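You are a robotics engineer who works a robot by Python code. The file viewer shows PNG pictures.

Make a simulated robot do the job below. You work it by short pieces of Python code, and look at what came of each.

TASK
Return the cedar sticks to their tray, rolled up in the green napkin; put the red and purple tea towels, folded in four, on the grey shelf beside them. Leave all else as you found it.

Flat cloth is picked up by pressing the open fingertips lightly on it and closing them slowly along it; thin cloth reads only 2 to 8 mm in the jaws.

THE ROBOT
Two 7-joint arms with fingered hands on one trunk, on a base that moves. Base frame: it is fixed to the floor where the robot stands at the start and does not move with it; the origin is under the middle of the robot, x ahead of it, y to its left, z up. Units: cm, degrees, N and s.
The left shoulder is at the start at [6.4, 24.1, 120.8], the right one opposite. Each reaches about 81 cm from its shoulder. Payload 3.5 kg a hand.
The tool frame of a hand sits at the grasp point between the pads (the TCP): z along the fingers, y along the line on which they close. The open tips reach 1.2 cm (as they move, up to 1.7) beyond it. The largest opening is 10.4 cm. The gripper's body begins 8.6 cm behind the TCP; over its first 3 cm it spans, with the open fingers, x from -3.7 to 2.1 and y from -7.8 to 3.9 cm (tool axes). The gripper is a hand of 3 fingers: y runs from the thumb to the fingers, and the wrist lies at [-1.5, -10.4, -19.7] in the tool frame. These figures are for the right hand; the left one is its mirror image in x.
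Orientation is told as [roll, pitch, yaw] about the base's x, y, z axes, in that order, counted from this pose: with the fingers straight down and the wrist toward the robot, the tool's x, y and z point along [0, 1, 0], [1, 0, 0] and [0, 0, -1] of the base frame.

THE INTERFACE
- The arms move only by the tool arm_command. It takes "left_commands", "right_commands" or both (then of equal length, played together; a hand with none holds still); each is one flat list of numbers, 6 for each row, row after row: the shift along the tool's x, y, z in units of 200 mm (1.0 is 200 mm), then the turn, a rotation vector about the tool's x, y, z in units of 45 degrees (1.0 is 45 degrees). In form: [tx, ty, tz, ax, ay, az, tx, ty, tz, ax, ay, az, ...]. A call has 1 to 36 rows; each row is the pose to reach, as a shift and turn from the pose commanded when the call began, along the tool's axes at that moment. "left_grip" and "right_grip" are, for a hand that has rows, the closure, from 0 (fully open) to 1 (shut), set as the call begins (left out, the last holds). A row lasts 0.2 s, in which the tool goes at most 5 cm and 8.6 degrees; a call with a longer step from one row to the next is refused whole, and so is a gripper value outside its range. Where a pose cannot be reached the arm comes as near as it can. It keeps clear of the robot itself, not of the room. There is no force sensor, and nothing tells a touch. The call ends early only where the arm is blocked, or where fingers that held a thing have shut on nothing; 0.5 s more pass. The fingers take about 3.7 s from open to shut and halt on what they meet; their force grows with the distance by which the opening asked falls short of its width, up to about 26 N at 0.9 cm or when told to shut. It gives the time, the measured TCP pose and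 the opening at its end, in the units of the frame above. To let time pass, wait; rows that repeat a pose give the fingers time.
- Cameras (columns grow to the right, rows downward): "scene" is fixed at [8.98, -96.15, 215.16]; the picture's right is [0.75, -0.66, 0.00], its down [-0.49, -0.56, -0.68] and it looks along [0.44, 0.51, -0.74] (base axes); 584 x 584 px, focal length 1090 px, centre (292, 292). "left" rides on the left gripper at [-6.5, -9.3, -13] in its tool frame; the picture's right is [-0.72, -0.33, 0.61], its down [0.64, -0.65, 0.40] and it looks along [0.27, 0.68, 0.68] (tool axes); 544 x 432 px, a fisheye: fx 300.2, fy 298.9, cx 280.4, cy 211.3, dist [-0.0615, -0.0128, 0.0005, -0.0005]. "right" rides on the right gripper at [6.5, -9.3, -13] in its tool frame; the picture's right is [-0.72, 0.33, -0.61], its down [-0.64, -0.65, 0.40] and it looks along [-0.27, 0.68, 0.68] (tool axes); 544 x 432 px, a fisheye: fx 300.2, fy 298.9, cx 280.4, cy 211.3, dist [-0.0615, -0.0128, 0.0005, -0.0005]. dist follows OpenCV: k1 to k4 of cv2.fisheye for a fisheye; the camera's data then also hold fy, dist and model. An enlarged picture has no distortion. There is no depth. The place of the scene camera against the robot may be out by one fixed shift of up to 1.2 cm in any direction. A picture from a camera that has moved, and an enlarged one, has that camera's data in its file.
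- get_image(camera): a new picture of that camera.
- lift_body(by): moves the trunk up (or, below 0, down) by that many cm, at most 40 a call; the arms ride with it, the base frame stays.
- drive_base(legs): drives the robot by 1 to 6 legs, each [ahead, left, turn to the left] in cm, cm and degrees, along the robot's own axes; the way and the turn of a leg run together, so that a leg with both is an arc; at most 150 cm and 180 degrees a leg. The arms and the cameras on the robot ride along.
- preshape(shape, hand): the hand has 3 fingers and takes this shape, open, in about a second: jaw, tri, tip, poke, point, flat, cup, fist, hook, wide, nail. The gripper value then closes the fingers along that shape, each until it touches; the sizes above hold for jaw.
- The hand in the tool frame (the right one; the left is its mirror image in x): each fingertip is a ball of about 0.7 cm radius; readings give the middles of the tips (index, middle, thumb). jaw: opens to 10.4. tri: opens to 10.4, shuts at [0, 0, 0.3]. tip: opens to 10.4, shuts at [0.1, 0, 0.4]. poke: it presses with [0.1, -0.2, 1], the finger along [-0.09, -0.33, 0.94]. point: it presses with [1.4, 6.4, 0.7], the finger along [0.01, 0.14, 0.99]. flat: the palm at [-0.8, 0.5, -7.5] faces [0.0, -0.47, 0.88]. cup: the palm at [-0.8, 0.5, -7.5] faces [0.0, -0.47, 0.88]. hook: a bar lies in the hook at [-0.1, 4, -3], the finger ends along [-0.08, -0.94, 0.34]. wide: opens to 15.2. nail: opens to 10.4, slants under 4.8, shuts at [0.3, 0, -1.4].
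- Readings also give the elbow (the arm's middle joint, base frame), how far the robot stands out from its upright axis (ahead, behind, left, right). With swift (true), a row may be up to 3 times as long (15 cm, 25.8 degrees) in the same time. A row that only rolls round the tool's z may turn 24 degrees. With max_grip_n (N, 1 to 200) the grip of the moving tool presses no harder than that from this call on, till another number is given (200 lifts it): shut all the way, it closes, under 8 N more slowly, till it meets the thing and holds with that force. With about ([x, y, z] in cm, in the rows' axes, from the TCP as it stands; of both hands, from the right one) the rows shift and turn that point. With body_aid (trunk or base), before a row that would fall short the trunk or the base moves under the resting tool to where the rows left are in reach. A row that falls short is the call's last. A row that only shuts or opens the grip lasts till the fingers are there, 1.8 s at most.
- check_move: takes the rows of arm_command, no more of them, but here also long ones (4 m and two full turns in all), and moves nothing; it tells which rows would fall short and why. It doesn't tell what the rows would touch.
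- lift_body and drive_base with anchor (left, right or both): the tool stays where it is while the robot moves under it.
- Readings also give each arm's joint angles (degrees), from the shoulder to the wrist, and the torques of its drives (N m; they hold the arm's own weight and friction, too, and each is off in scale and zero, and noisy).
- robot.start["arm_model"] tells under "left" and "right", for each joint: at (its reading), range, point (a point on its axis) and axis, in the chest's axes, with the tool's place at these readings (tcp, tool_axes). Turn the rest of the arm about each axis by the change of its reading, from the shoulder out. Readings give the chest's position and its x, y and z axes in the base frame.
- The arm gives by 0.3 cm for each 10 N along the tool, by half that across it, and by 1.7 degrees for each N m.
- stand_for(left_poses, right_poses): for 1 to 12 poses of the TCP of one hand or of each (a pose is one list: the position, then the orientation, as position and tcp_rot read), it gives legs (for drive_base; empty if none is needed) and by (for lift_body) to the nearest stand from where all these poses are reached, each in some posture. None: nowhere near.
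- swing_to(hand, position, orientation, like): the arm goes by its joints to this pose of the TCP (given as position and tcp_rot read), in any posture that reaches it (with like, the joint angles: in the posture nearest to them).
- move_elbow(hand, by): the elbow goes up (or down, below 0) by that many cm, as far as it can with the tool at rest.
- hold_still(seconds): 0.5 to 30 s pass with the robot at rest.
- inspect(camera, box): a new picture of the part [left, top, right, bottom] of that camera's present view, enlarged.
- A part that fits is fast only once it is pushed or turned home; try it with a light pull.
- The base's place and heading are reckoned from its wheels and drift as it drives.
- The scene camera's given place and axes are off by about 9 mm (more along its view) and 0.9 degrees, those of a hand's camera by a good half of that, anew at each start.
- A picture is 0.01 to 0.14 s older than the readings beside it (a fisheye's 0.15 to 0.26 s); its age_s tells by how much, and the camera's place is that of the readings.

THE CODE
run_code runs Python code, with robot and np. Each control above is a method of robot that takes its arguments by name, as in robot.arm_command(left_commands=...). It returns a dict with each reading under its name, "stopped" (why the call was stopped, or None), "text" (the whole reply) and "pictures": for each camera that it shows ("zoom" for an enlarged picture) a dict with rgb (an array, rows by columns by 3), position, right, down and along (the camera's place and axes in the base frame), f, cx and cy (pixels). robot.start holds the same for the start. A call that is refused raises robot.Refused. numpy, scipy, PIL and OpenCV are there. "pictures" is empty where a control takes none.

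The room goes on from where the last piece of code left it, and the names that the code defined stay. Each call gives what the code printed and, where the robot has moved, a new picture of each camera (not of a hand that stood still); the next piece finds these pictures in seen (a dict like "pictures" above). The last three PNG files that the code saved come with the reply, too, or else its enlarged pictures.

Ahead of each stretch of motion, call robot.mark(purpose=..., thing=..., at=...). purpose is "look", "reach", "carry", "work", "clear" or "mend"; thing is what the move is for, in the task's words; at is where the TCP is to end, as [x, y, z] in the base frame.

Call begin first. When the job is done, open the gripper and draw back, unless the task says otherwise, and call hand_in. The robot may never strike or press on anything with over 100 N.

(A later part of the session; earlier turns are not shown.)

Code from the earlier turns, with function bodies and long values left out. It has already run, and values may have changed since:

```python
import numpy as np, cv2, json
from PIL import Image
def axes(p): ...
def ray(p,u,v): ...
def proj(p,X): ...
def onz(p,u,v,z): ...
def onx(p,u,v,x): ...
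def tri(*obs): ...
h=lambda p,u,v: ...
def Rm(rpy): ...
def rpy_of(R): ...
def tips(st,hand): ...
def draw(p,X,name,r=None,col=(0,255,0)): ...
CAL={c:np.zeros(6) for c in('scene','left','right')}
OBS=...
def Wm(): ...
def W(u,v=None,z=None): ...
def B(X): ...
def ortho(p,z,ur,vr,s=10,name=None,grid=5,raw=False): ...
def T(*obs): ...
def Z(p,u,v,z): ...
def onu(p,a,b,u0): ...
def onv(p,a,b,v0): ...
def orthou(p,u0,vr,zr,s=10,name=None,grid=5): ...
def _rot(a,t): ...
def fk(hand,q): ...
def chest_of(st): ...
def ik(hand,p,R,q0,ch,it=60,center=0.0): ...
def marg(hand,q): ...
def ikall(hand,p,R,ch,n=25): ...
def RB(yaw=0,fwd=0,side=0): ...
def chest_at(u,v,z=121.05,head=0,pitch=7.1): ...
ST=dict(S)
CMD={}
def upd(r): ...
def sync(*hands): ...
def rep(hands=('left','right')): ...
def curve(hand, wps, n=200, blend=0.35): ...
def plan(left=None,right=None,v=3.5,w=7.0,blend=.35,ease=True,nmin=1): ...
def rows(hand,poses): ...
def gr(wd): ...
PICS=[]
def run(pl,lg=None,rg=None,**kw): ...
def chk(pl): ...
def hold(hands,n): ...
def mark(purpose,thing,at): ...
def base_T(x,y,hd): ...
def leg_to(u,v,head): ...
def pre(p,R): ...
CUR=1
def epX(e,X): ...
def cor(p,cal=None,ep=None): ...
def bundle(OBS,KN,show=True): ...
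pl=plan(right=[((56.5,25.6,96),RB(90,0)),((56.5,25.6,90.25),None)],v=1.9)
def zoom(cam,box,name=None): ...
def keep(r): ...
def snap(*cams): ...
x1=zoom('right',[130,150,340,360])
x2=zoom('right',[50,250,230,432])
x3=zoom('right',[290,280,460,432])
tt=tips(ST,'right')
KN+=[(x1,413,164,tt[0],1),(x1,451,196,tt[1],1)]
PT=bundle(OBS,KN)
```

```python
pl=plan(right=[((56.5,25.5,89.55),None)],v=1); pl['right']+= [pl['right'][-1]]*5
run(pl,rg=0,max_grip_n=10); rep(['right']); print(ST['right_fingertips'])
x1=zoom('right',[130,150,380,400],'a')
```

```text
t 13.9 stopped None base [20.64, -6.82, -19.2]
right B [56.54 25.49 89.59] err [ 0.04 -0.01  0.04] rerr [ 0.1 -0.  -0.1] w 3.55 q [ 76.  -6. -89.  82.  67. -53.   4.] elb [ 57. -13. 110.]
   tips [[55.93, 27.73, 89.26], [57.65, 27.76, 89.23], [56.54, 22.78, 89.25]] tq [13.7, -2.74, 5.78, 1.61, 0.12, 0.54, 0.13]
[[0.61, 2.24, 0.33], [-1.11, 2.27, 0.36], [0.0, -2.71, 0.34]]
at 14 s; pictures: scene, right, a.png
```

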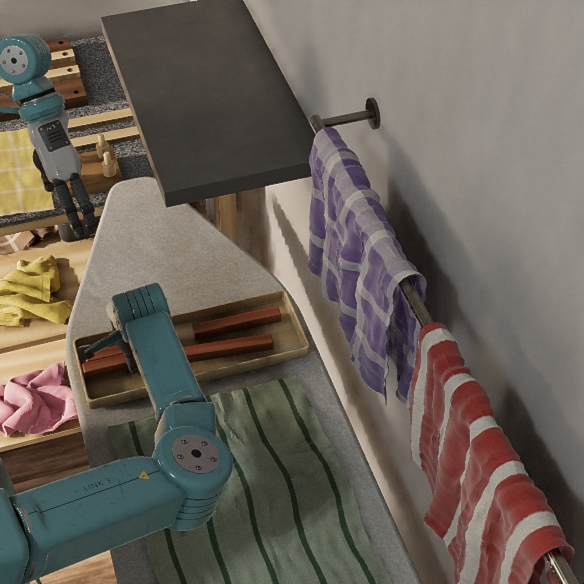

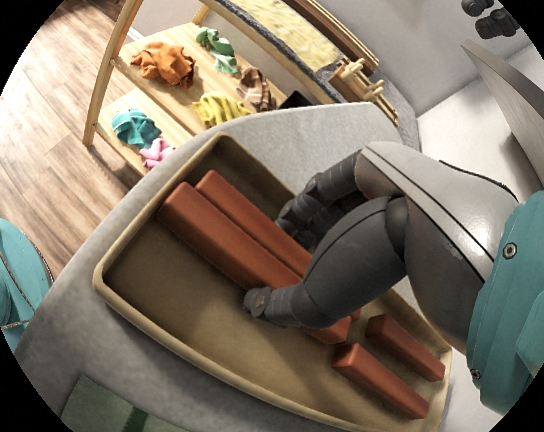

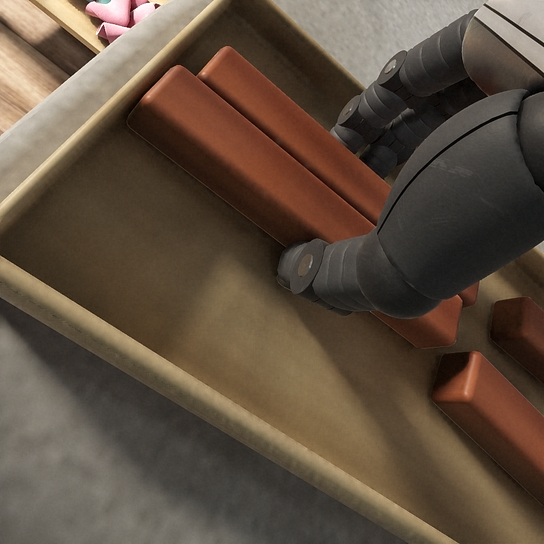

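```python
mark('carry','cedar sticks',(66,0.5,89.7))
pl=plan(right=[((56.7,25.3,96.5),None),((66,0.5,96.5),None),((66,0.5,89.7),None)],v=2.8,blend=.45); print(len(pl['right']))
run(pl); rep(['right']); print(ST['right_fingertips'])
x1=zoom('right',[100,130,400,430],'a')
```

```text
15
t 18.2 stopped None base [20.64, -6.81, -19.2]
right B [66.    0.45 89.71] err [ 0.   -0.05  0.01] rerr [ 0.1 -0.1 -0.2] w 3.49 q [ 75.  37. -82. 102.  87. -54. -26.] elb [ 55. -35. 111.]
   tips [[65.38, 2.69, 89.38], [67.1, 2.73, 89.35], [66.01, -2.26, 89.37]] tq [14.33, 0.7, 6.23, 1.51, 0.28, 0.65, 0.1]
[[0.61, 2.24, 0.33], [-1.11, 2.27, 0.36], [0.0, -2.71, 0.34]]
at 19 s; pictures: scene, right, a.png
```

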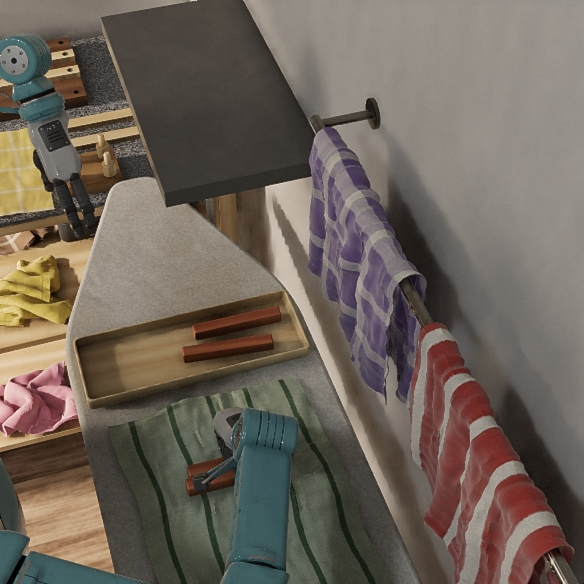

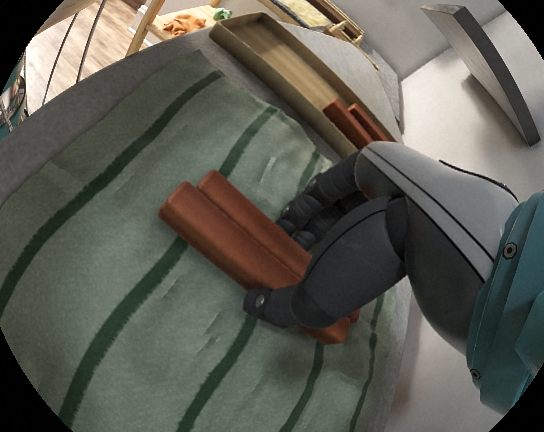

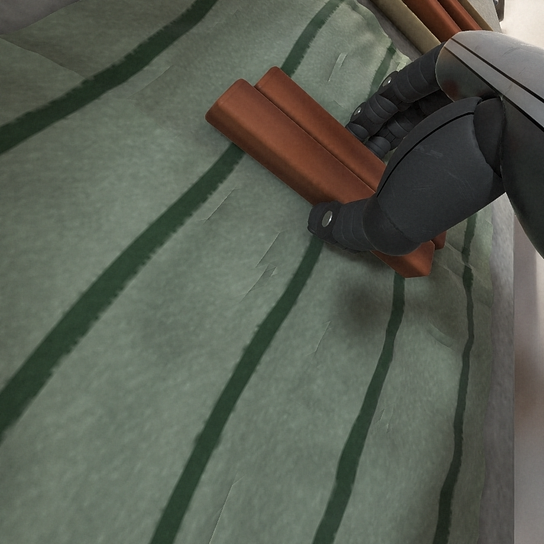

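```python
ch=chest_of(ST)
for ln in (0,5,8,12):
    q,e,P=ik('right',W(72.4,24.5,89.55),RB(90,ln),ST['right_joint angles'],ch,60,.3); print(ln,q.round(0),round(e,2),B(P[3]).round(0),B(P[5]).round(0))
pl=plan(right=[((66,0.5,97),None),((72.4,24.5,97),RB(90,8)),((72.4,24.5,89.55),None)],v=3.2,blend=.45); chk(pl)
```

```text
0 [ 79. -20. -73.  29.  87. -58. -47.] 0.01 [ 55.  -6. 113.] [ 74.  14. 109.]
5 [ 77. -15. -76.  41.  81. -54. -39.] 0.0 [ 56.  -8. 112.] [ 72.  14. 109.]
8 [ 77. -13. -77.  47.  77. -53. -35.] 0.0 [ 56.  -9. 111.] [ 71.  14. 109.]
12 [ 76. -11. -79.  53.  71. -51. -30.] 0.0 [ 56. -10. 111.] [ 70.  14. 109.]
every row is in reach
right fingertips at the last pose, as now bent (base frame): [[76.5, -4.7, 89.1], [78.0, -5.4, 89.4], [75.0, -9.6, 89.3]]
at 21 s; pictures: scene
```

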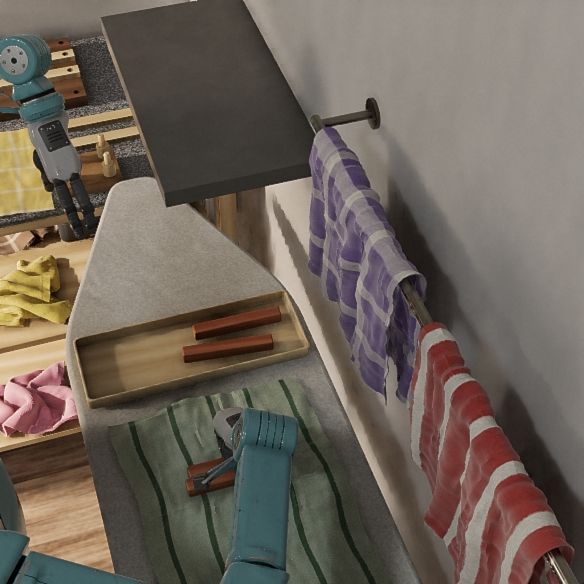

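```python
mark('reach','cedar sticks',(72.4,24.5,89.6))
pl['right']=[CMD['right']]*2+pl['right']
pl=plan(right=[((66,0.5,97),None),((72.4,24.5,97.5),RB(90,8)),((72.35,24.5,89.6),None)],v=2.9,blend=.42); pl['right']=[CMD['right']]*2+pl['right']
run(pl,rg=7.9); rep(['right'])
x1=zoom('right',[130,130,400,400],'a'); x2=zoom('scene',[100,280,400,560],'b')
```

```text
t 26.0 stopped None base [20.63, -6.82, -19.2]
right B [72.39 24.45 89.76] err [ 0.04 -0.05  0.16] rerr [-0.1 -0.1  0. ] w 7.9 q [ 81. -12. -87.  47.  86. -48. -33.] elb [ 57. -10. 113.]
   tips [[71.82, 29.09, 89.26], [73.56, 28.94, 89.53], [72.45, 19.69, 89.41]] tq [14.52, -1.91, 3.27, 1.41, 0.17, 0.51, 0.13]
at 26 s; pictures: scene, right, a.png, b.png
```

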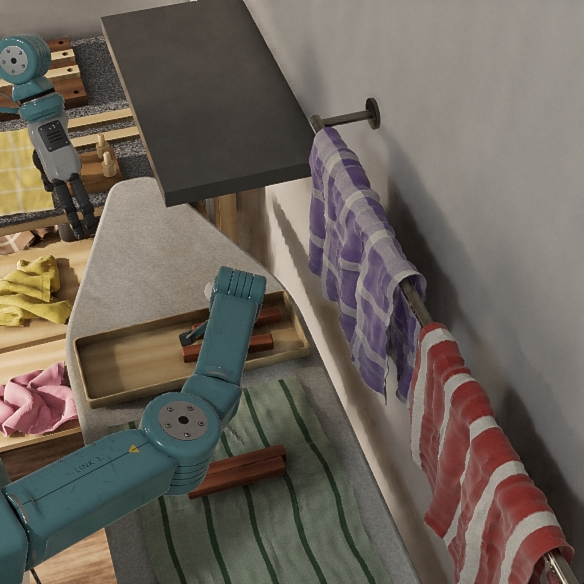

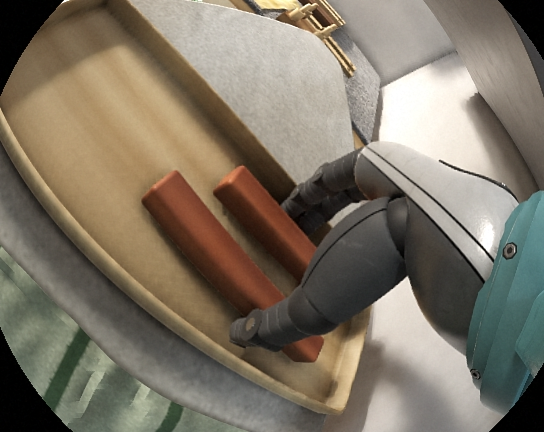

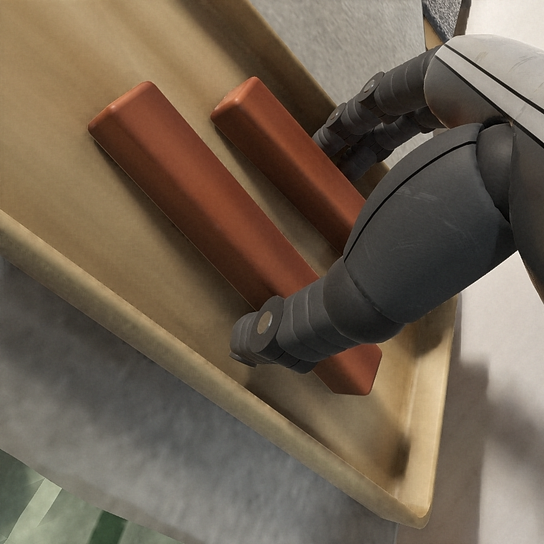

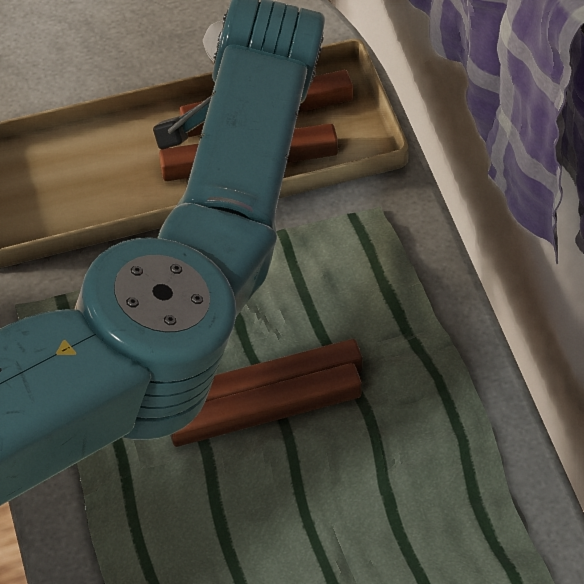

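```python
print(Z(x2,357,341,90.15),Z(x2,359,361,90.15),Z(x2,360,382,90.15),Z(x2,361,397,88.3),Z(x2,177,446,88.3))
pl=plan(right=[((72.35,24.5,89.55),None)],v=1); pl['right']+= [pl['right'][-1]]*7
run(pl,rg=0,max_grip_n=10); rep(['right']); print(ST['right_fingertips'])
x1=zoom('right',[130,130,400,400],'a')
```

```text
[73.48  1.79 90.15] [73.08  0.08 90.15] [72.59 -1.66 90.15] [72.64 -1.71 88.3 ] [59.02 -1.55 88.3 ]
t 32.5 stopped None base [20.64, -6.81, -19.2]
right B [72.35 24.53 89.73] err [-0.    0.03  0.18] rerr [-0.   0.  -0.1] w 3.2 q [ 81. -12. -87.  47.  87. -48. -34.] elb [ 57. -10. 113.]
   tips [[71.84, 26.51, 89.25], [73.44, 26.59, 89.52], [72.43, 21.58, 89.4]] tq [14.48, -0.78, 2.94, 0.81, -0.01, 0.06, 0.09]
[[0.57, 1.98, 0.4], [-1.06, 2.06, 0.36], [-0.03, -2.95, 0.34]]
at 33 s; pictures: scene, right, a.png
```

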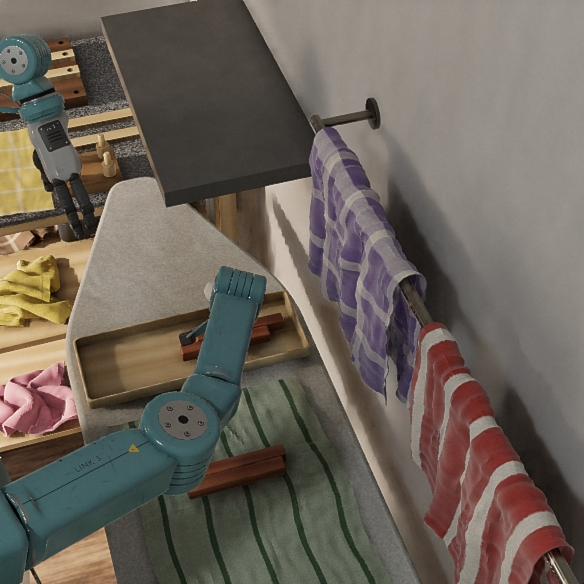

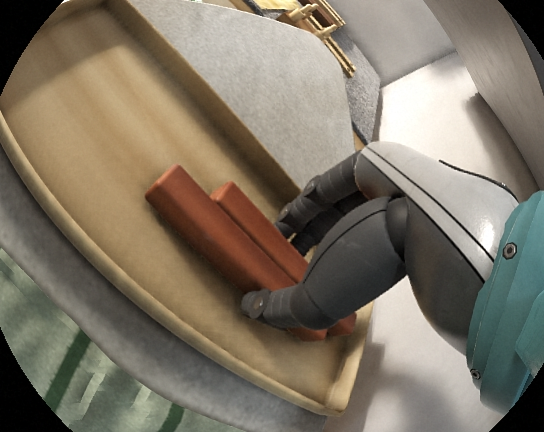

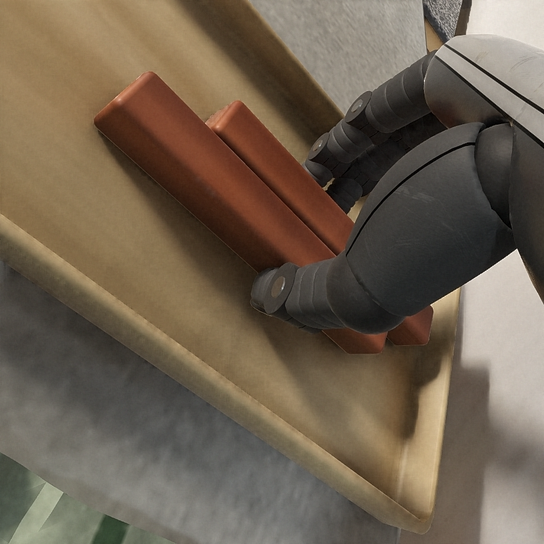

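```python
print([Z(x1,*a,90.15) for a in[(153,72),(115,109),(240,101),(432,309),(383,352),(428,345)]])
mark('carry','cedar sticks',(66,0.55,91.7))
pl=plan(right=[((72.2,24.3,97.5),None),((66,0.55,98),None),((66,0.55,91.75),None)],v=2.6,blend=.42); print(len(pl['right']))
run(pl); rep(['right']); print(ST['right_fingertips'])
x1=zoom('right',[110,130,400,420],'a'); x2=zoom('scene',[150,400,330,560],'b')
```

```text
[array([64.21, 24.28, 90.15]), array([64.24, 22.3 , 90.15]), array([67.06, 26.22, 90.15]), array([80.66, 25.98, 90.15]), array([77.94, 22.37, 90.15]), array([80.79, 24.25, 90.15])]
15
t 36.8 stopped None base [20.64, -6.81, -19.2]
right B [66.01  0.56 91.81] err [0.01 0.01 0.06] rerr [ 0.2 -0.1 -0. ] w 3.18 q [ 83.  40. -90. 110.  79. -48. -18.] elb [ 55. -36. 115.]
   tips [[65.36, 2.59, 91.39], [67.13, 2.58, 91.55], [65.98, -2.4, 91.5]] tq [13.51, 0.11, 6.22, 0.79, 0.08, 0.7, 0.12]
[[0.7, 2.03, 0.32], [-1.07, 2.02, 0.41], [0.07, -2.96, 0.31]]
at 38 s; pictures: scene, right, a.png, b.png
```

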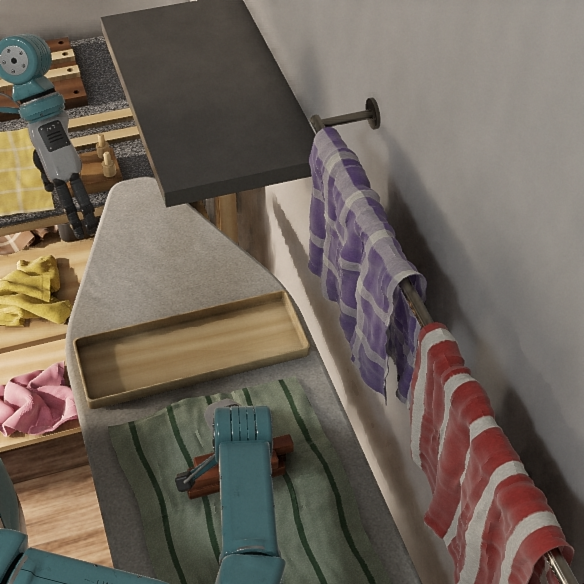

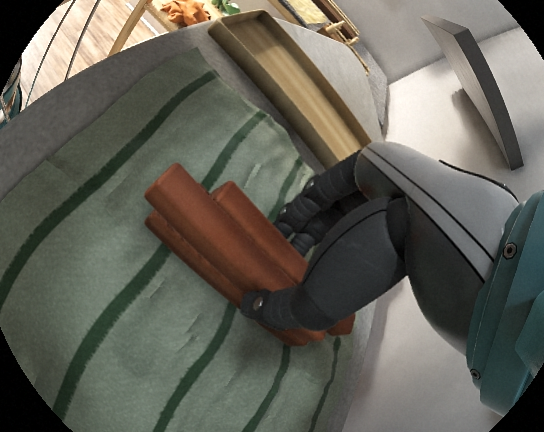

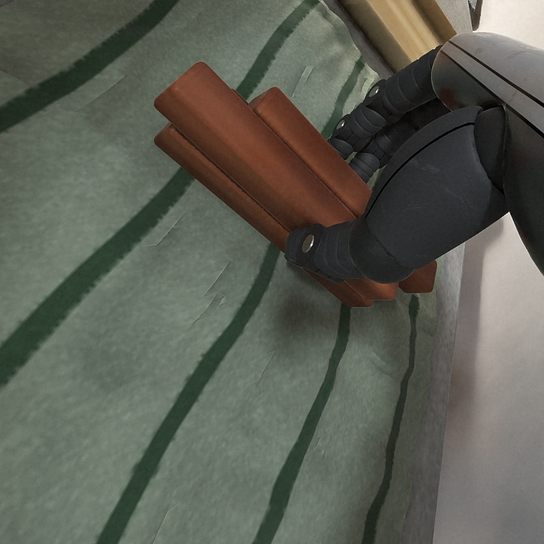

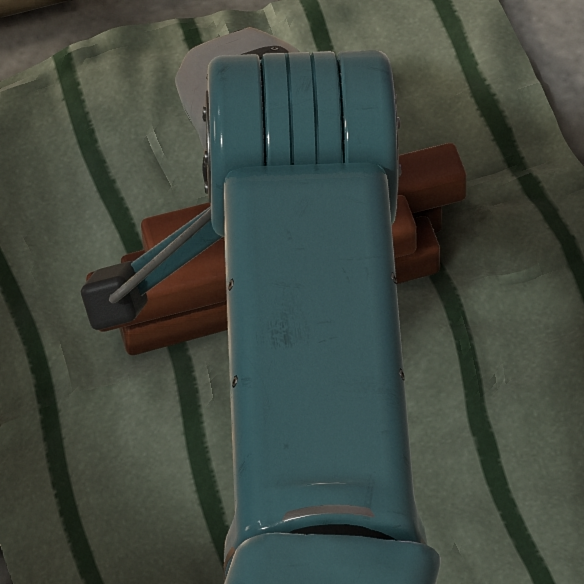

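```python
mark('reach','green napkin',(74.5,11.3,92.5))
pl=plan(right=[((66,0.2,96.5),None),((74.5,11.3,97),RB(90,5)),((74.5,11.3,92.5),None)],
        left=[((53.5,32,103.5),RB(-80,0)),((56.5,10.8,98),RB(-90,0)),((56.5,10.8,92.5),None)],v=3.4,blend=.42)
p0,R_=CMD['right']
pl['right']=[(p0+W(0,-.15,0),R_),(p0+W(0,-.3,0),R_),(p0+W(0,-.35,.1),R_)]+pl['right']
l=plan(left=[((53.5,32,103.5),RB(-80,0)),((56.5,10.8,98),RB(-90,0)),((56.5,10.8,92.5),None)],v=3.4,blend=.42,nmin=len(pl['right']))
pl['left']=l['left']; print(len(pl['left']),len(pl['right']))
run(pl,rg=5.4,lg=4.6); rep()
```

```text
15 15
t 41.7 stopped None base [20.64, -6.81, -19.2]
left B [56.48 10.81 92.48] err [-0.02  0.01 -0.02] rerr [ 0.1  0.1 -0.1] w 4.59 q [ 70.  41. -76. 120.  84. -62. -22.] elb [ 46.  46. 110.]
   tips [[55.88, 7.81, 92.06], [57.6, 7.84, 92.04], [56.48, 13.92, 92.2]] tq [9.18, 1.94, 6.92, 2.67, -0.04, 0.37, 0.13]
right B [74.49 11.28 92.56] err [-0.01 -0.02  0.06] rerr [ 0.2 -0.2 -0.2] w 5.42 q [ 85.  13. -86.  72.  93. -52. -34.] elb [ 59. -23. 115.]
   tips [[73.93, 14.71, 92.08], [75.6, 14.66, 92.18], [74.58, 7.8, 92.27]] tq [16.46, -0.88, 5.89, 0.74, 0.31, 0.54, 0.05]
at 42 s; pictures: scene, right, left
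```

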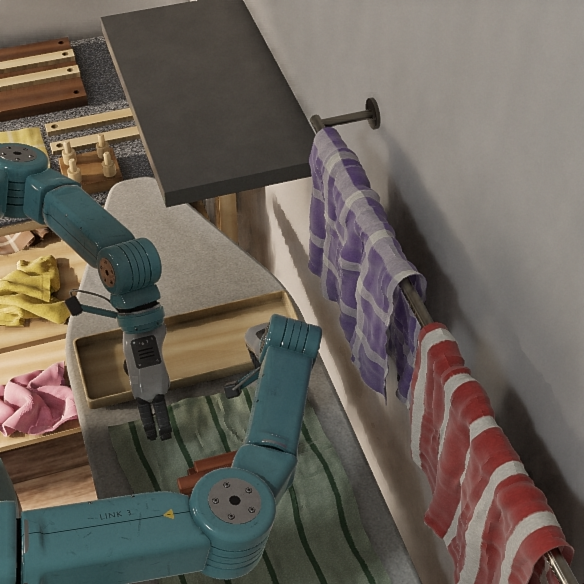

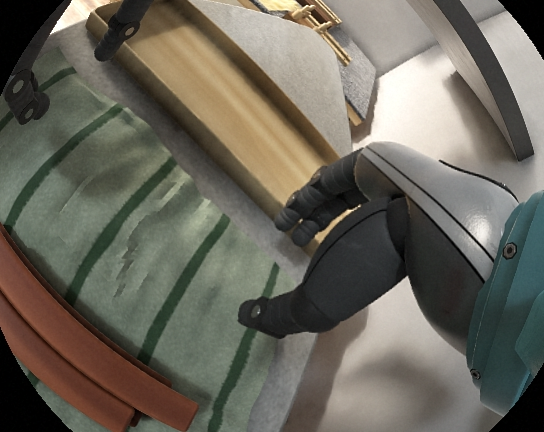

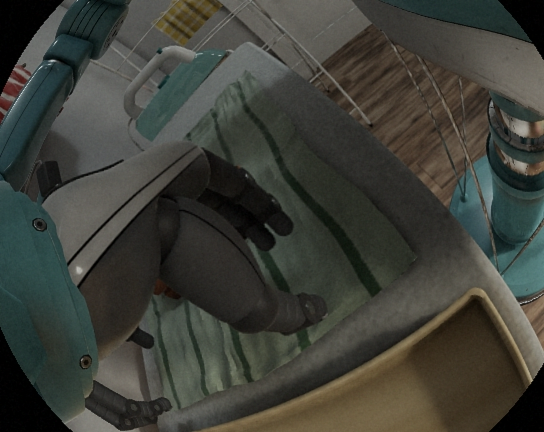

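```python
r1=zoom('right',[40,40,320,320]); draw(cor(r1),[PT[k] for k in('nap_nl','s1','s2','s3','s4','s5','nap_fl')],'a')
l1=zoom('left',[200,200,440,432]); draw(cor(l1),np.r_[[PT[k] for k in('nap_nl','s1','s2','s3','s4','s5','nap_fl')]],'b')
for p in(r1,l1): print([proj(cor(p),PT[k]).round(0).tolist() for k in('nap_nl','s1','s2','s3','s4','s5','nap_fl')])
l2=zoom('left',[130,20,330,220],'c')
```

```text
[[95.0, 58.0], [174.0, 136.0], [290.0, 222.0], [374.0, 300.0], [437.0, 365.0], [492.0, 417.0], [510.0, 440.0]]
[[380.0, 103.0], [313.0, 159.0], [203.0, 248.0], [112.0, 316.0], [32.0, 357.0], [-29.0, 405.0], [-50.0, 419.0]]
at 42 s; pictures: a.png, b.png, c.png
```

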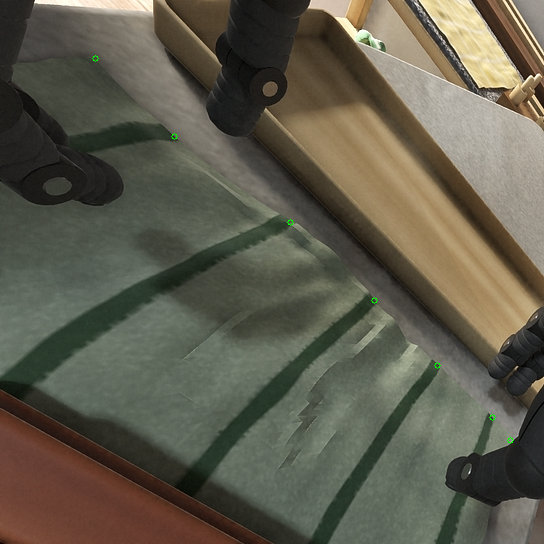

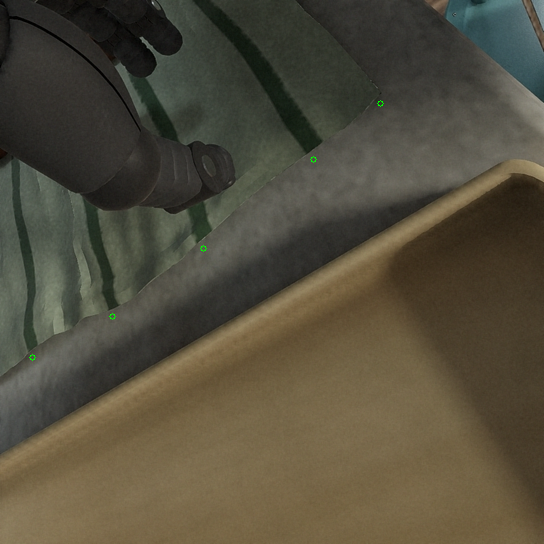

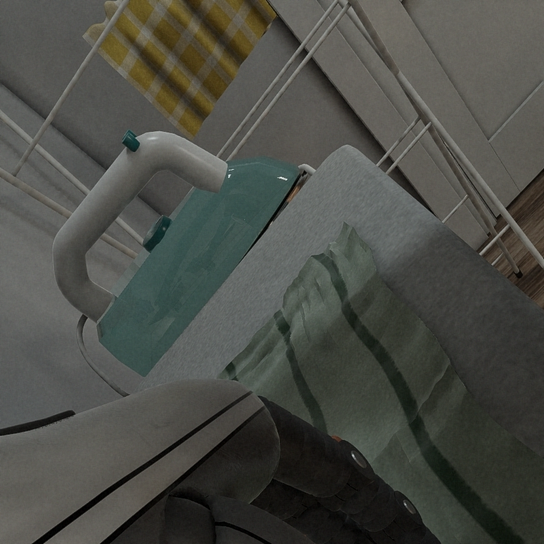

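```python
OBS['nap_nl']+=[(r1,95,56),(l1,381,97)];OBS['s1']+=[(r1,169,132),(l1,313,150)];OBS['s2']+=[(r1,288,219),(l1,204,238)];OBS['s3']+=[(r1,371,296),(l1,112,309)];OBS['s4']+=[(r1,435,364),(l1,32,348)];OBS['s5']+=[(r1,492,417)]
KN+=[(r1,236,114,tips(ST,'left')[2],1)]
PT=bundle(OBS,KN)
```

```text
{'scene': array([-0.97, -0.69, -0.89, -0.9 , -0.85, -1.34]), 'left': array([ 0.36,  0.02, -0.22, -0.33, -0.09, -0.67]), 'right': array([ 0.06,  0.36, -0.15, -0.02,  0.04, -0.75])} {0: array([-0.37, -0.21, -0.29]), 1: array([0., 0., 0.])}
nap_nl [50.47 13.92 88.71] [0.3, 1.0, 1.3, 4.7, 2.0, 1.1, 2.8, 1.2]
s1 [53.87 14.01 88.3 ] [0.4, 1.2, 0.1, 1.4, 2.2, 2.2, 1.3, 0.8]
s2 [59.76 14.65 88.77] [0.7, 1.1, 2.9, 2.0, 0.6, 2.6, 0.7, 1.5]
s3 [65.62 14.85 88.66] [0.6, 1.7, 1.3, 0.9, 0.4, 2.3, 0.8]
s4 [71.29 14.36 88.67] [0.3, 1.6, 1.3, 0.6, 0.5, 1.2, 1.4]
s5 [77.05 14.55 88.28] [0.8, 1.6, 0.4, 1.1, 0.7]
nap_fl [79.62 14.45 87.9 ] [1.0, 1.9, 1.8, 1.1]
sh_nr_top [ 65.88  33.52 112.99] [0.3, 0.3, 0.3]
sh_nr_bot [ 65.86  33.41 110.25] [0.1, 0.8, 0.7]
sh_fr_top [ 90.36  33.15 113.19] [0.6, 0.5]
sh_fr_bot [ 90.92  33.67 109.8 ] [0.6, 0.5]
rail_end [ 83.12  18.25 133.1 ] [0.5, 0.6, 0.8]
p_bl [ 80.78  13.26 112.35] [1.2, 1.6, 1.0]
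p_x1 [ 78.94   2.11 127.61] [0.0, 0.0]
p_x2 [ 80.37   1.4  119.47] [1.2, 0.6]
p_x3 [ 80.42   8.05 119.57] [1.6, 0.8]
p_x4 [ 79.37   8.23 127.59] [1.0, 0.5]
NR_nl [49.23 25.04 90.1 ] [0.7, 0.3, 1.0, 3.1, 0.2, 0.2]
NL_nl [49.95 27.86 90.12] [1.9, 0.7, 1.0, 2.6, 1.0, 0.6]
NR_nr [49.16 23.16 90.09] [3.4, 1.3, 0.4, 0.9]
NL_nr [49.91 26.03 90.23] [2.1, 3.4, 0.9, 1.1]
FL_fl [80.74 27.44 90.13] [0.7, 0.5, 1.6, 1.3, 1.3]
FR_fl [77.89 22.2  90.19] [0.2, 1.3, 1.6, 2.6, 0.8]
[-2.3  2.4] [ 2.4 -2.8] [-1.3  1.5] [5.3 4. ] [-4.2 -6.3] [-2.3 -1.8] [-0.2 -2.9] [3.1 2.9] [ 2.3 -1.6] [  6.8 -18.2] [2.3 1.6] [ 3.3 -0.4] [  0.9 -10.7] [3.4 1.3] [0.3 4.3] [-7.3  0.8]
at 42 s; pictures: none, as the robot has not moved
```

```python
pl=plan(right=[((74.5,10.9,89.05),None)],left=[((56.5,10.65,89.1),None)],v=1.2); print(len(pl['left']))
run(pl,rg=4.6); rep(); print(ST['left_fingertips'],ST['right_fingertips'])
r1=zoom('right',[190,170,370,390],'a'); l1=zoom('left',[200,170,380,390],'b')
```

```text
5
t 43.0 stopped None base [20.64, -6.81, -19.2]
left B [56.45 10.7  89.13] err [-0.05  0.05  0.03] rerr [ 0.1  0.1 -0.1] w 4.59 q [ 66.  41. -78. 118.  80. -59. -25.] elb [ 45.  46. 109.]
   tips [[55.86, 7.69, 88.71], [57.58, 7.73, 88.69], [56.46, 13.81, 88.85]] tq [7.95, 1.31, 6.55, 2.51, -0.11, 0.33, 0.09]
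right B [74.48 10.93 89.26] err [-0.02  0.03  0.21] rerr [-0.  -0.2 -0.3] w 4.64 q [ 81.  13. -87.  70.  92. -50. -37.] elb [ 59. -23. 113.]
   tips [[73.87, 13.9, 88.85], [75.55, 13.91, 88.9], [74.54, 7.77, 88.97]] tq [15.16, 0.54, 4.93, 0.42, 0.14, 0.41, 0.02]
[[-0.6, 3.0, 0.41], [1.12, 2.97, 0.44], [0.01, -3.11, 0.29]] [[0.63, 2.97, 0.35], [-1.04, 2.97, 0.46], [-0.01, -3.16, 0.29]]
at 43 s; pictures: scene, right, left, a.png, b.png
```

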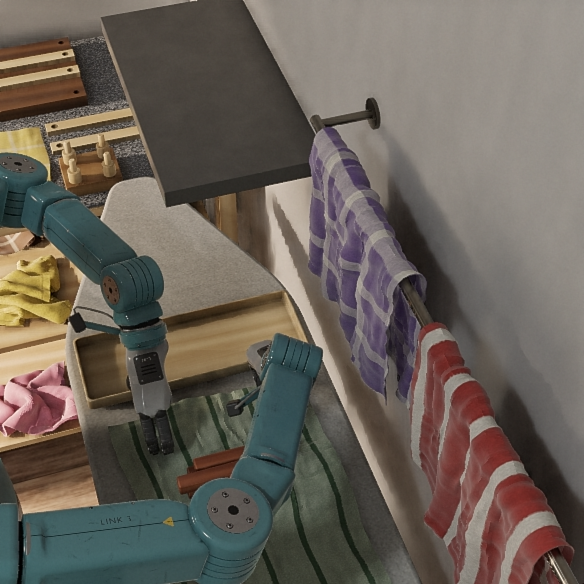

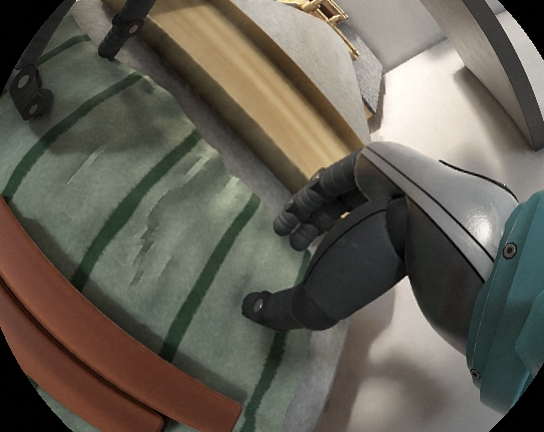

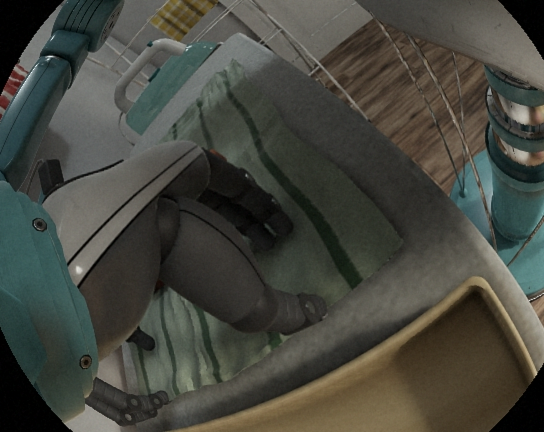

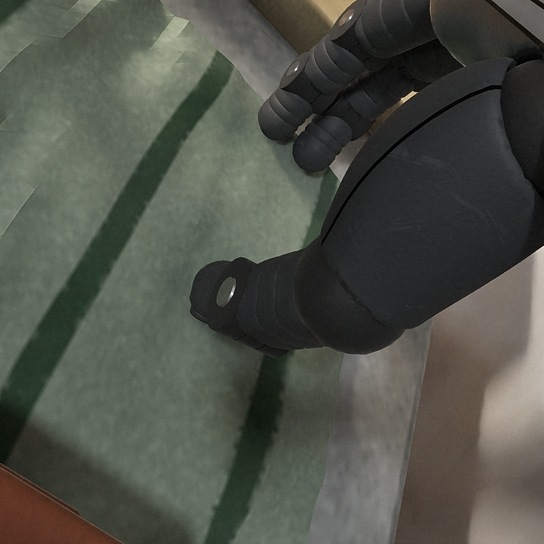

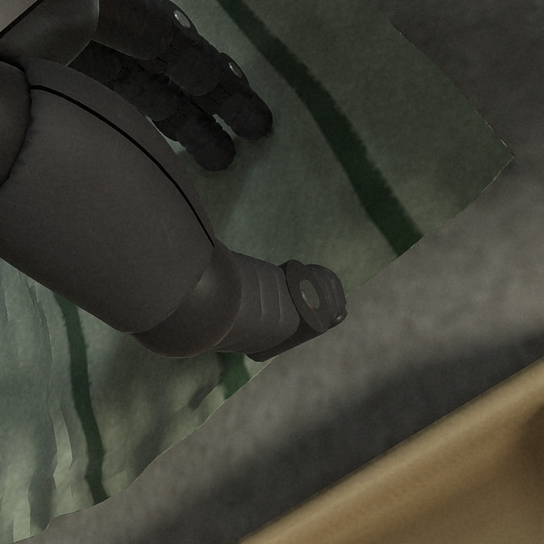

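```python
def shift(hand,ds):
    p0,R_=CMD[hand]; return [(p0+W(d),R_) for d in ds]
ds=[(0,-min(2.2,.28*(i+1)),-.25) for i in range(10)]
run({'left':shift('left',ds),'right':shift('right',ds)},lg=0,rg=0,max_grip_n=15); rep(); print(ST['left_fingertips'],ST['right_fingertips'])
r1=zoom('right',[130,130,370,390],'a'); l1=zoom('left',[200,150,420,390],'b'); s1=zoom('scene',[100,370,300,540],'c')
```

```text
t 45.5 stopped None base [20.64, -6.82, -19.2]
left B [56.48  8.53 89.18] err [-0.02  0.08  0.33] rerr [0.3 0.2 0. ] w 0.0 q [ 67.  37. -78. 117.  78. -60. -22.] elb [ 47.  44. 108.]
   tips [[55.93, 8.22, 88.73], [57.68, 8.52, 88.91], [56.57, 9.4, 88.82]] tq [6.93, 1.22, 5.27, 2.07, -0.6, 0.5, 0.0]
right B [74.42  8.88 89.25] err [-0.08  0.18  0.45] rerr [-0.5 -0.1 -0.1] w 0.45 q [ 80.  17. -86.  73.  92. -50. -37.] elb [ 59. -25. 112.]
   tips [[73.86, 10.67, 88.83], [75.6, 8.93, 88.86], [74.44, 7.99, 88.93]] tq [13.19, 0.59, 2.57, 0.44, -0.28, -0.1, 0.08]
[[-0.55, 0.31, 0.45], [1.2, 0.01, 0.27], [0.09, -0.87, 0.36]] [[0.6, 1.79, 0.38], [-1.14, 0.05, 0.49], [0.01, -0.89, 0.31]]
at 47 s; pictures: scene, right, left, a.png, b.png, c.png
```

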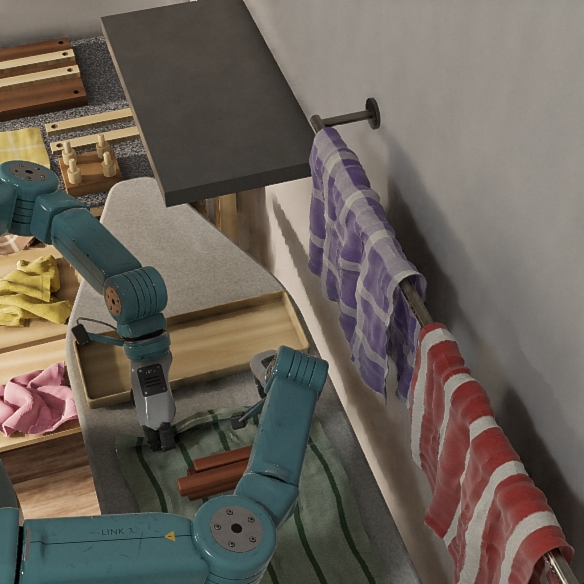

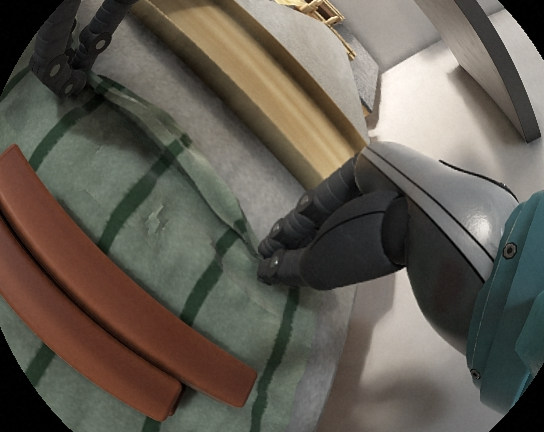

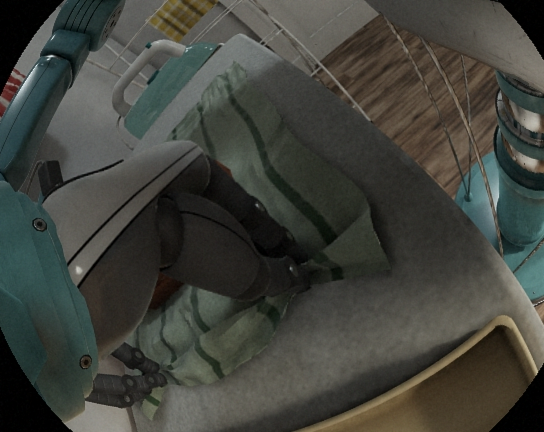

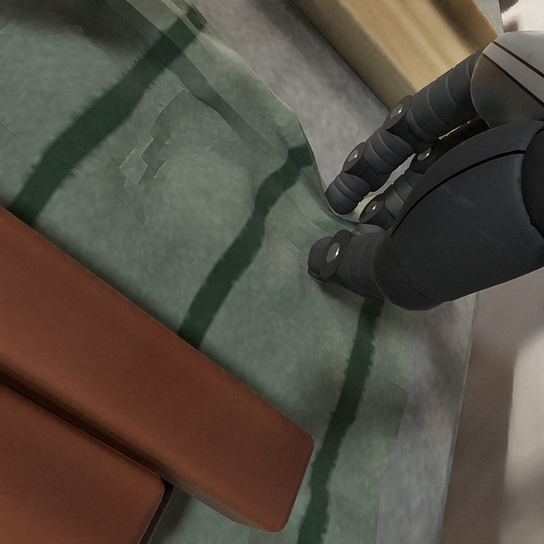

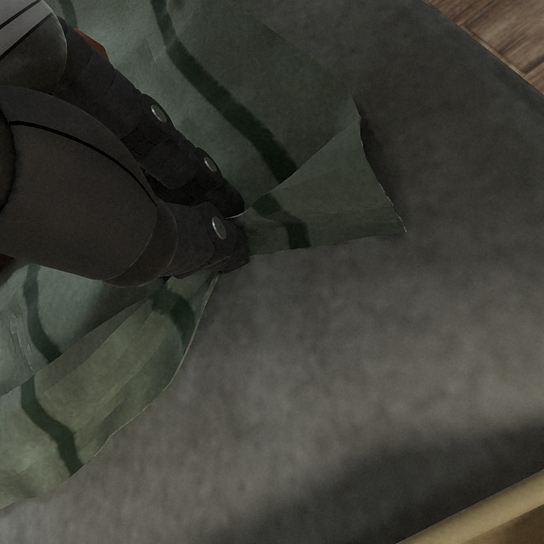

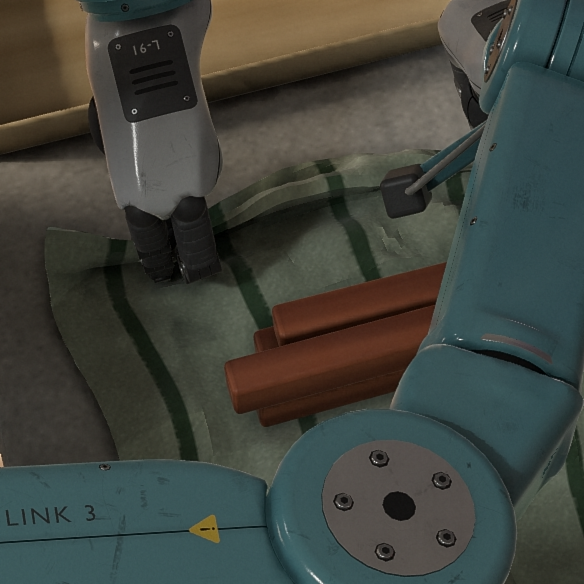

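```python
mark('work','green napkin',(74.5,-0.6,93.6))
pl=plan(left=[((56.5,8.2,91),None),((56.5,6.4,93.2),None)],right=[((74.5,8.4,91),None),((74.5,6.6,93.2),None)],v=1.3)
run(pl); rep(); print(ST['left_fingertips'],ST['right_fingertips'])
r1=zoom('right',[130,130,370,390],'a'); l1=zoom('left',[200,150,420,390],'b'); s1=zoom('scene',[100,370,300,540],'c')
```

```text
t 48.4 stopped None base [20.64, -6.81, -19.2]
left B [56.54  6.41 93.21] err [0.04 0.01 0.01] rerr [ 0.2  0.1 -0.1] w 0.0 q [ 71.  33. -76. 118.  80. -63. -16.] elb [ 49.  43. 110.]
   tips [[55.99, 6.1, 92.76], [57.6, 6.39, 92.84], [56.63, 7.28, 92.85]] tq [8.86, 0.22, 6.98, 2.1, -0.14, 0.5, 0.08]
right B [74.52  6.57 93.27] err [ 0.02 -0.03  0.07] rerr [-0.1 -0.1 -0.1] w 0.0 q [ 85.  22. -86.  79.  95. -53. -35.] elb [ 59. -27. 115.]
   tips [[73.85, 7.28, 92.83], [75.66, 6.73, 93.09], [74.58, 6.34, 93.01]] tq [16.23, -0.46, 6.14, 0.28, 0.3, 0.54, 0.08]
[[-0.55, 0.31, 0.45], [1.06, 0.02, 0.37], [0.09, -0.87, 0.36]] [[0.71, 0.71, 0.38], [-1.12, 0.16, 0.28], [-0.04, -0.23, 0.26]]
at 48 s; pictures: scene, right, left, a.png, b.png, c.png
```

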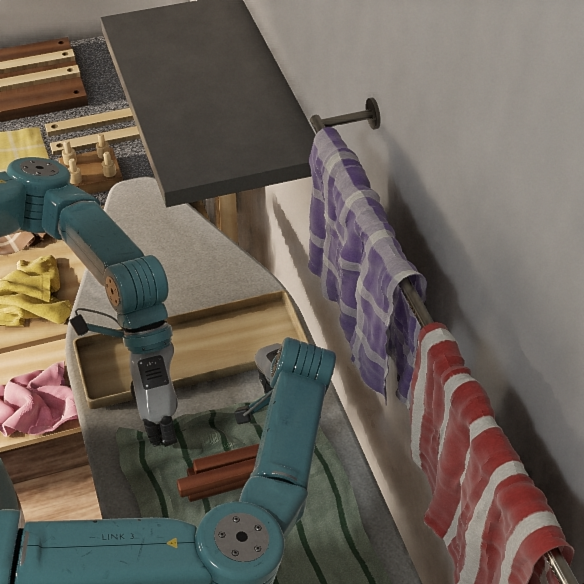

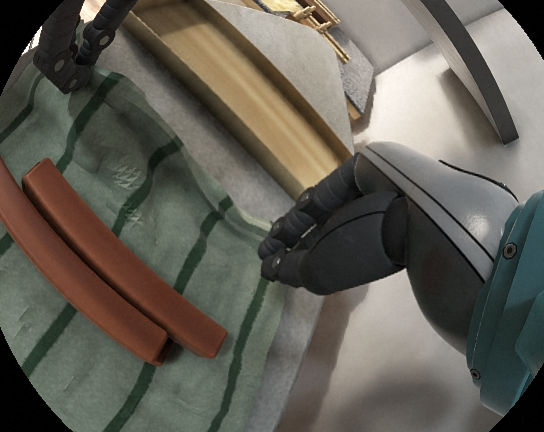

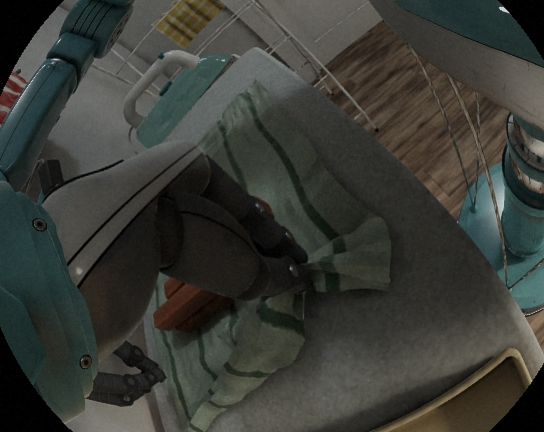

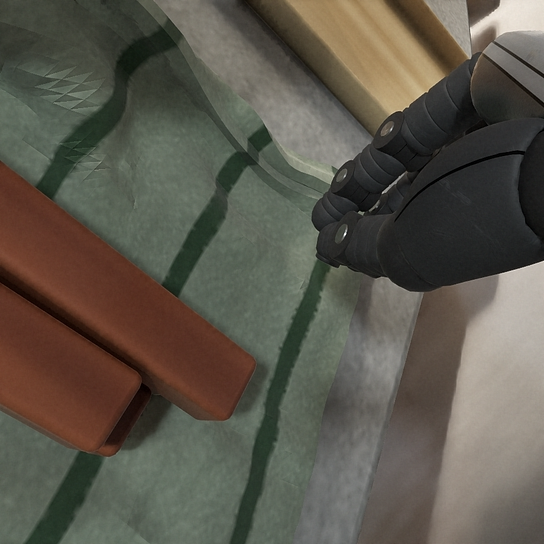

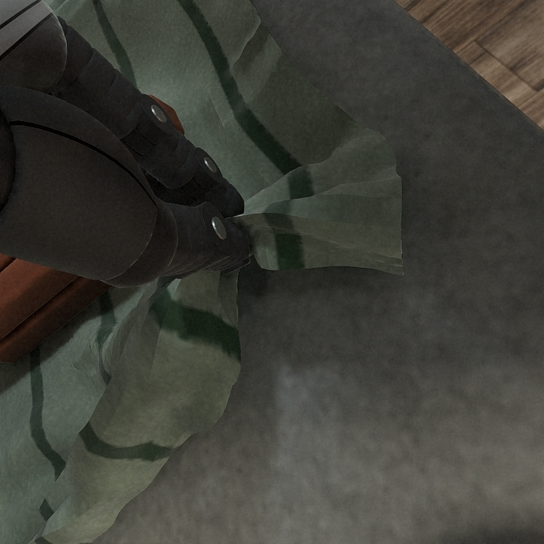

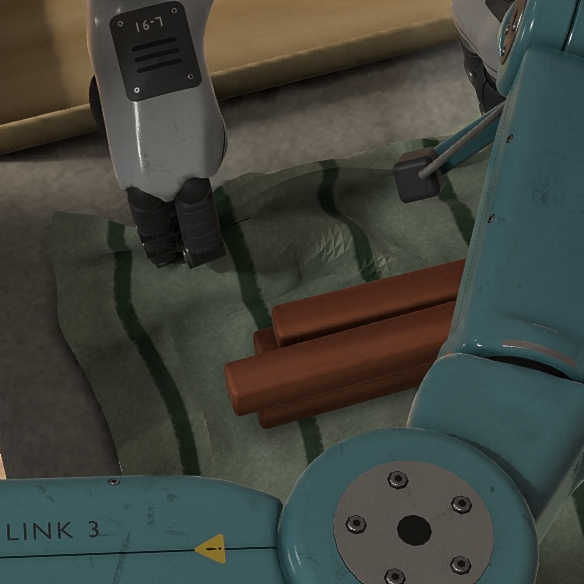

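```python
V=snap()
ortho(V['right'],88.5,(48,86),(-8,22),20,'a'); 
l1=zoom('left',[90,280,320,432],'b'); s1=zoom('scene',[190,360,330,470],'c')
```

```text
at 48 s; pictures: a.png, b.png, c.png
```

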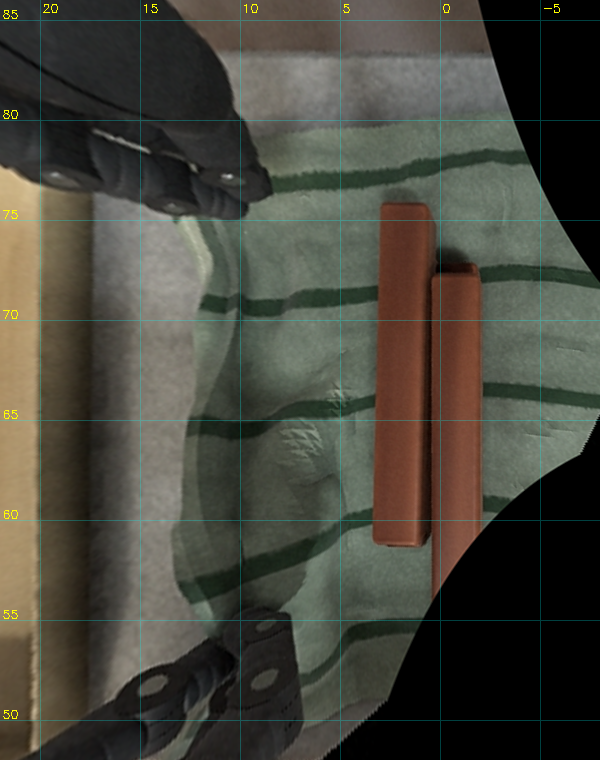

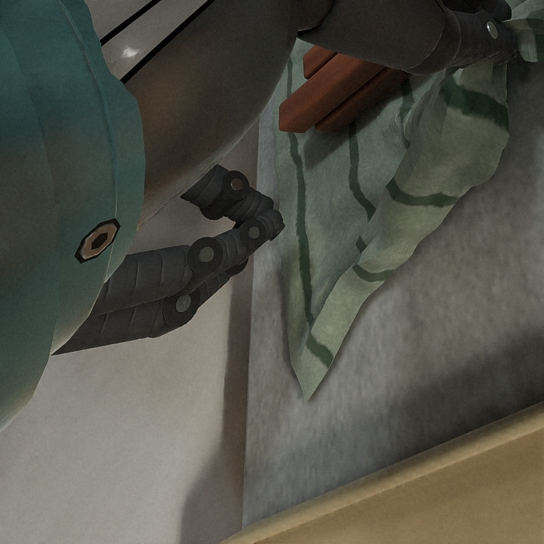

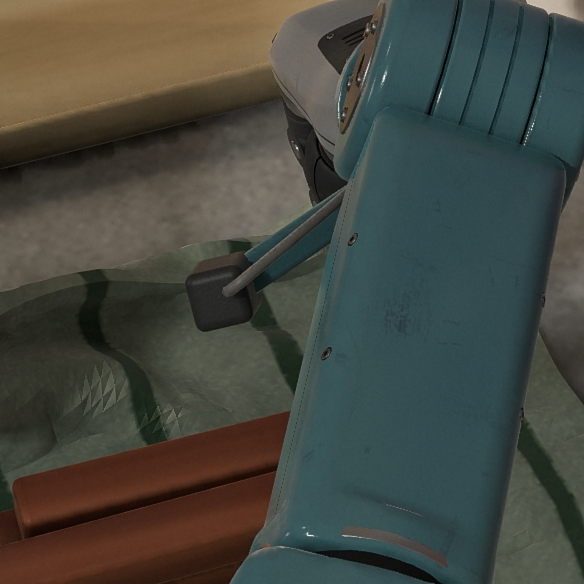

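```python
for z in(88.2,88.6): print(z,[Z(l1,*a,z) for a in[(307,401),(331,363),(360,305),(393,272),(452,202)]])
print(T((l1,360,270),(V['right'],226,204)), Z(V['right'],230,200,88.6), Z(V['right'],268,222,88.4))
```

```text
88.2 [array([77.62, 14.42, 88.2 ]), array([75.42, 13.51, 88.2 ]), array([72.67, 11.94, 88.2 ]), array([69.83, 11.45, 88.2 ]), array([64.86, 10.19, 88.2 ])]
88.6 [array([77.02, 14.46, 88.6 ]), array([74.88, 13.57, 88.6 ]), array([72.18, 12.02, 88.6 ]), array([69.4 , 11.55, 88.6 ]), array([64.54, 10.31, 88.6 ])]
(array([70.81, 10.75, 89.31]), array([0.16, 0.16])) [70.93 11.74 88.6 ] [74.8  13.09 88.4 ]
at 48 s; pictures: none, as the robot has not moved
```

```python
mark('mend','green napkin',(73.9,9.6,89.0))
pl=plan(right=[((74,9.4,92.3),None),((73.9,9.6,89.0),None)],v=.9); print(len(pl['right']))
run(pl,rg=4.0,max_grip_n=200); rep(['right']); print(ST['right_fingertips'])
r1=zoom('right',[130,130,370,390],'a'); l1=zoom('left',[90,280,320,432],'b')
```

```text
9
t 50.7 stopped None base [20.64, -6.81, -19.2]
right B [73.89  9.66 89.22] err [-0.01  0.06  0.22] rerr [-0.3  0.  -0.1] w 4.05 q [ 81.  16. -87.  74.  91. -50. -35.] elb [ 59. -24. 112.]
   tips [[73.32, 12.36, 88.86], [75.01, 12.35, 89.03], [74.01, 6.97, 88.91]] tq [14.43, 0.37, 4.25, 0.23, -0.23, 0.34, 0.06]
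[[0.59, 2.7, 0.32], [-1.1, 2.69, 0.3], [-0.09, -2.69, 0.3]]
at 51 s; pictures: scene, right, a.png, b.png
```

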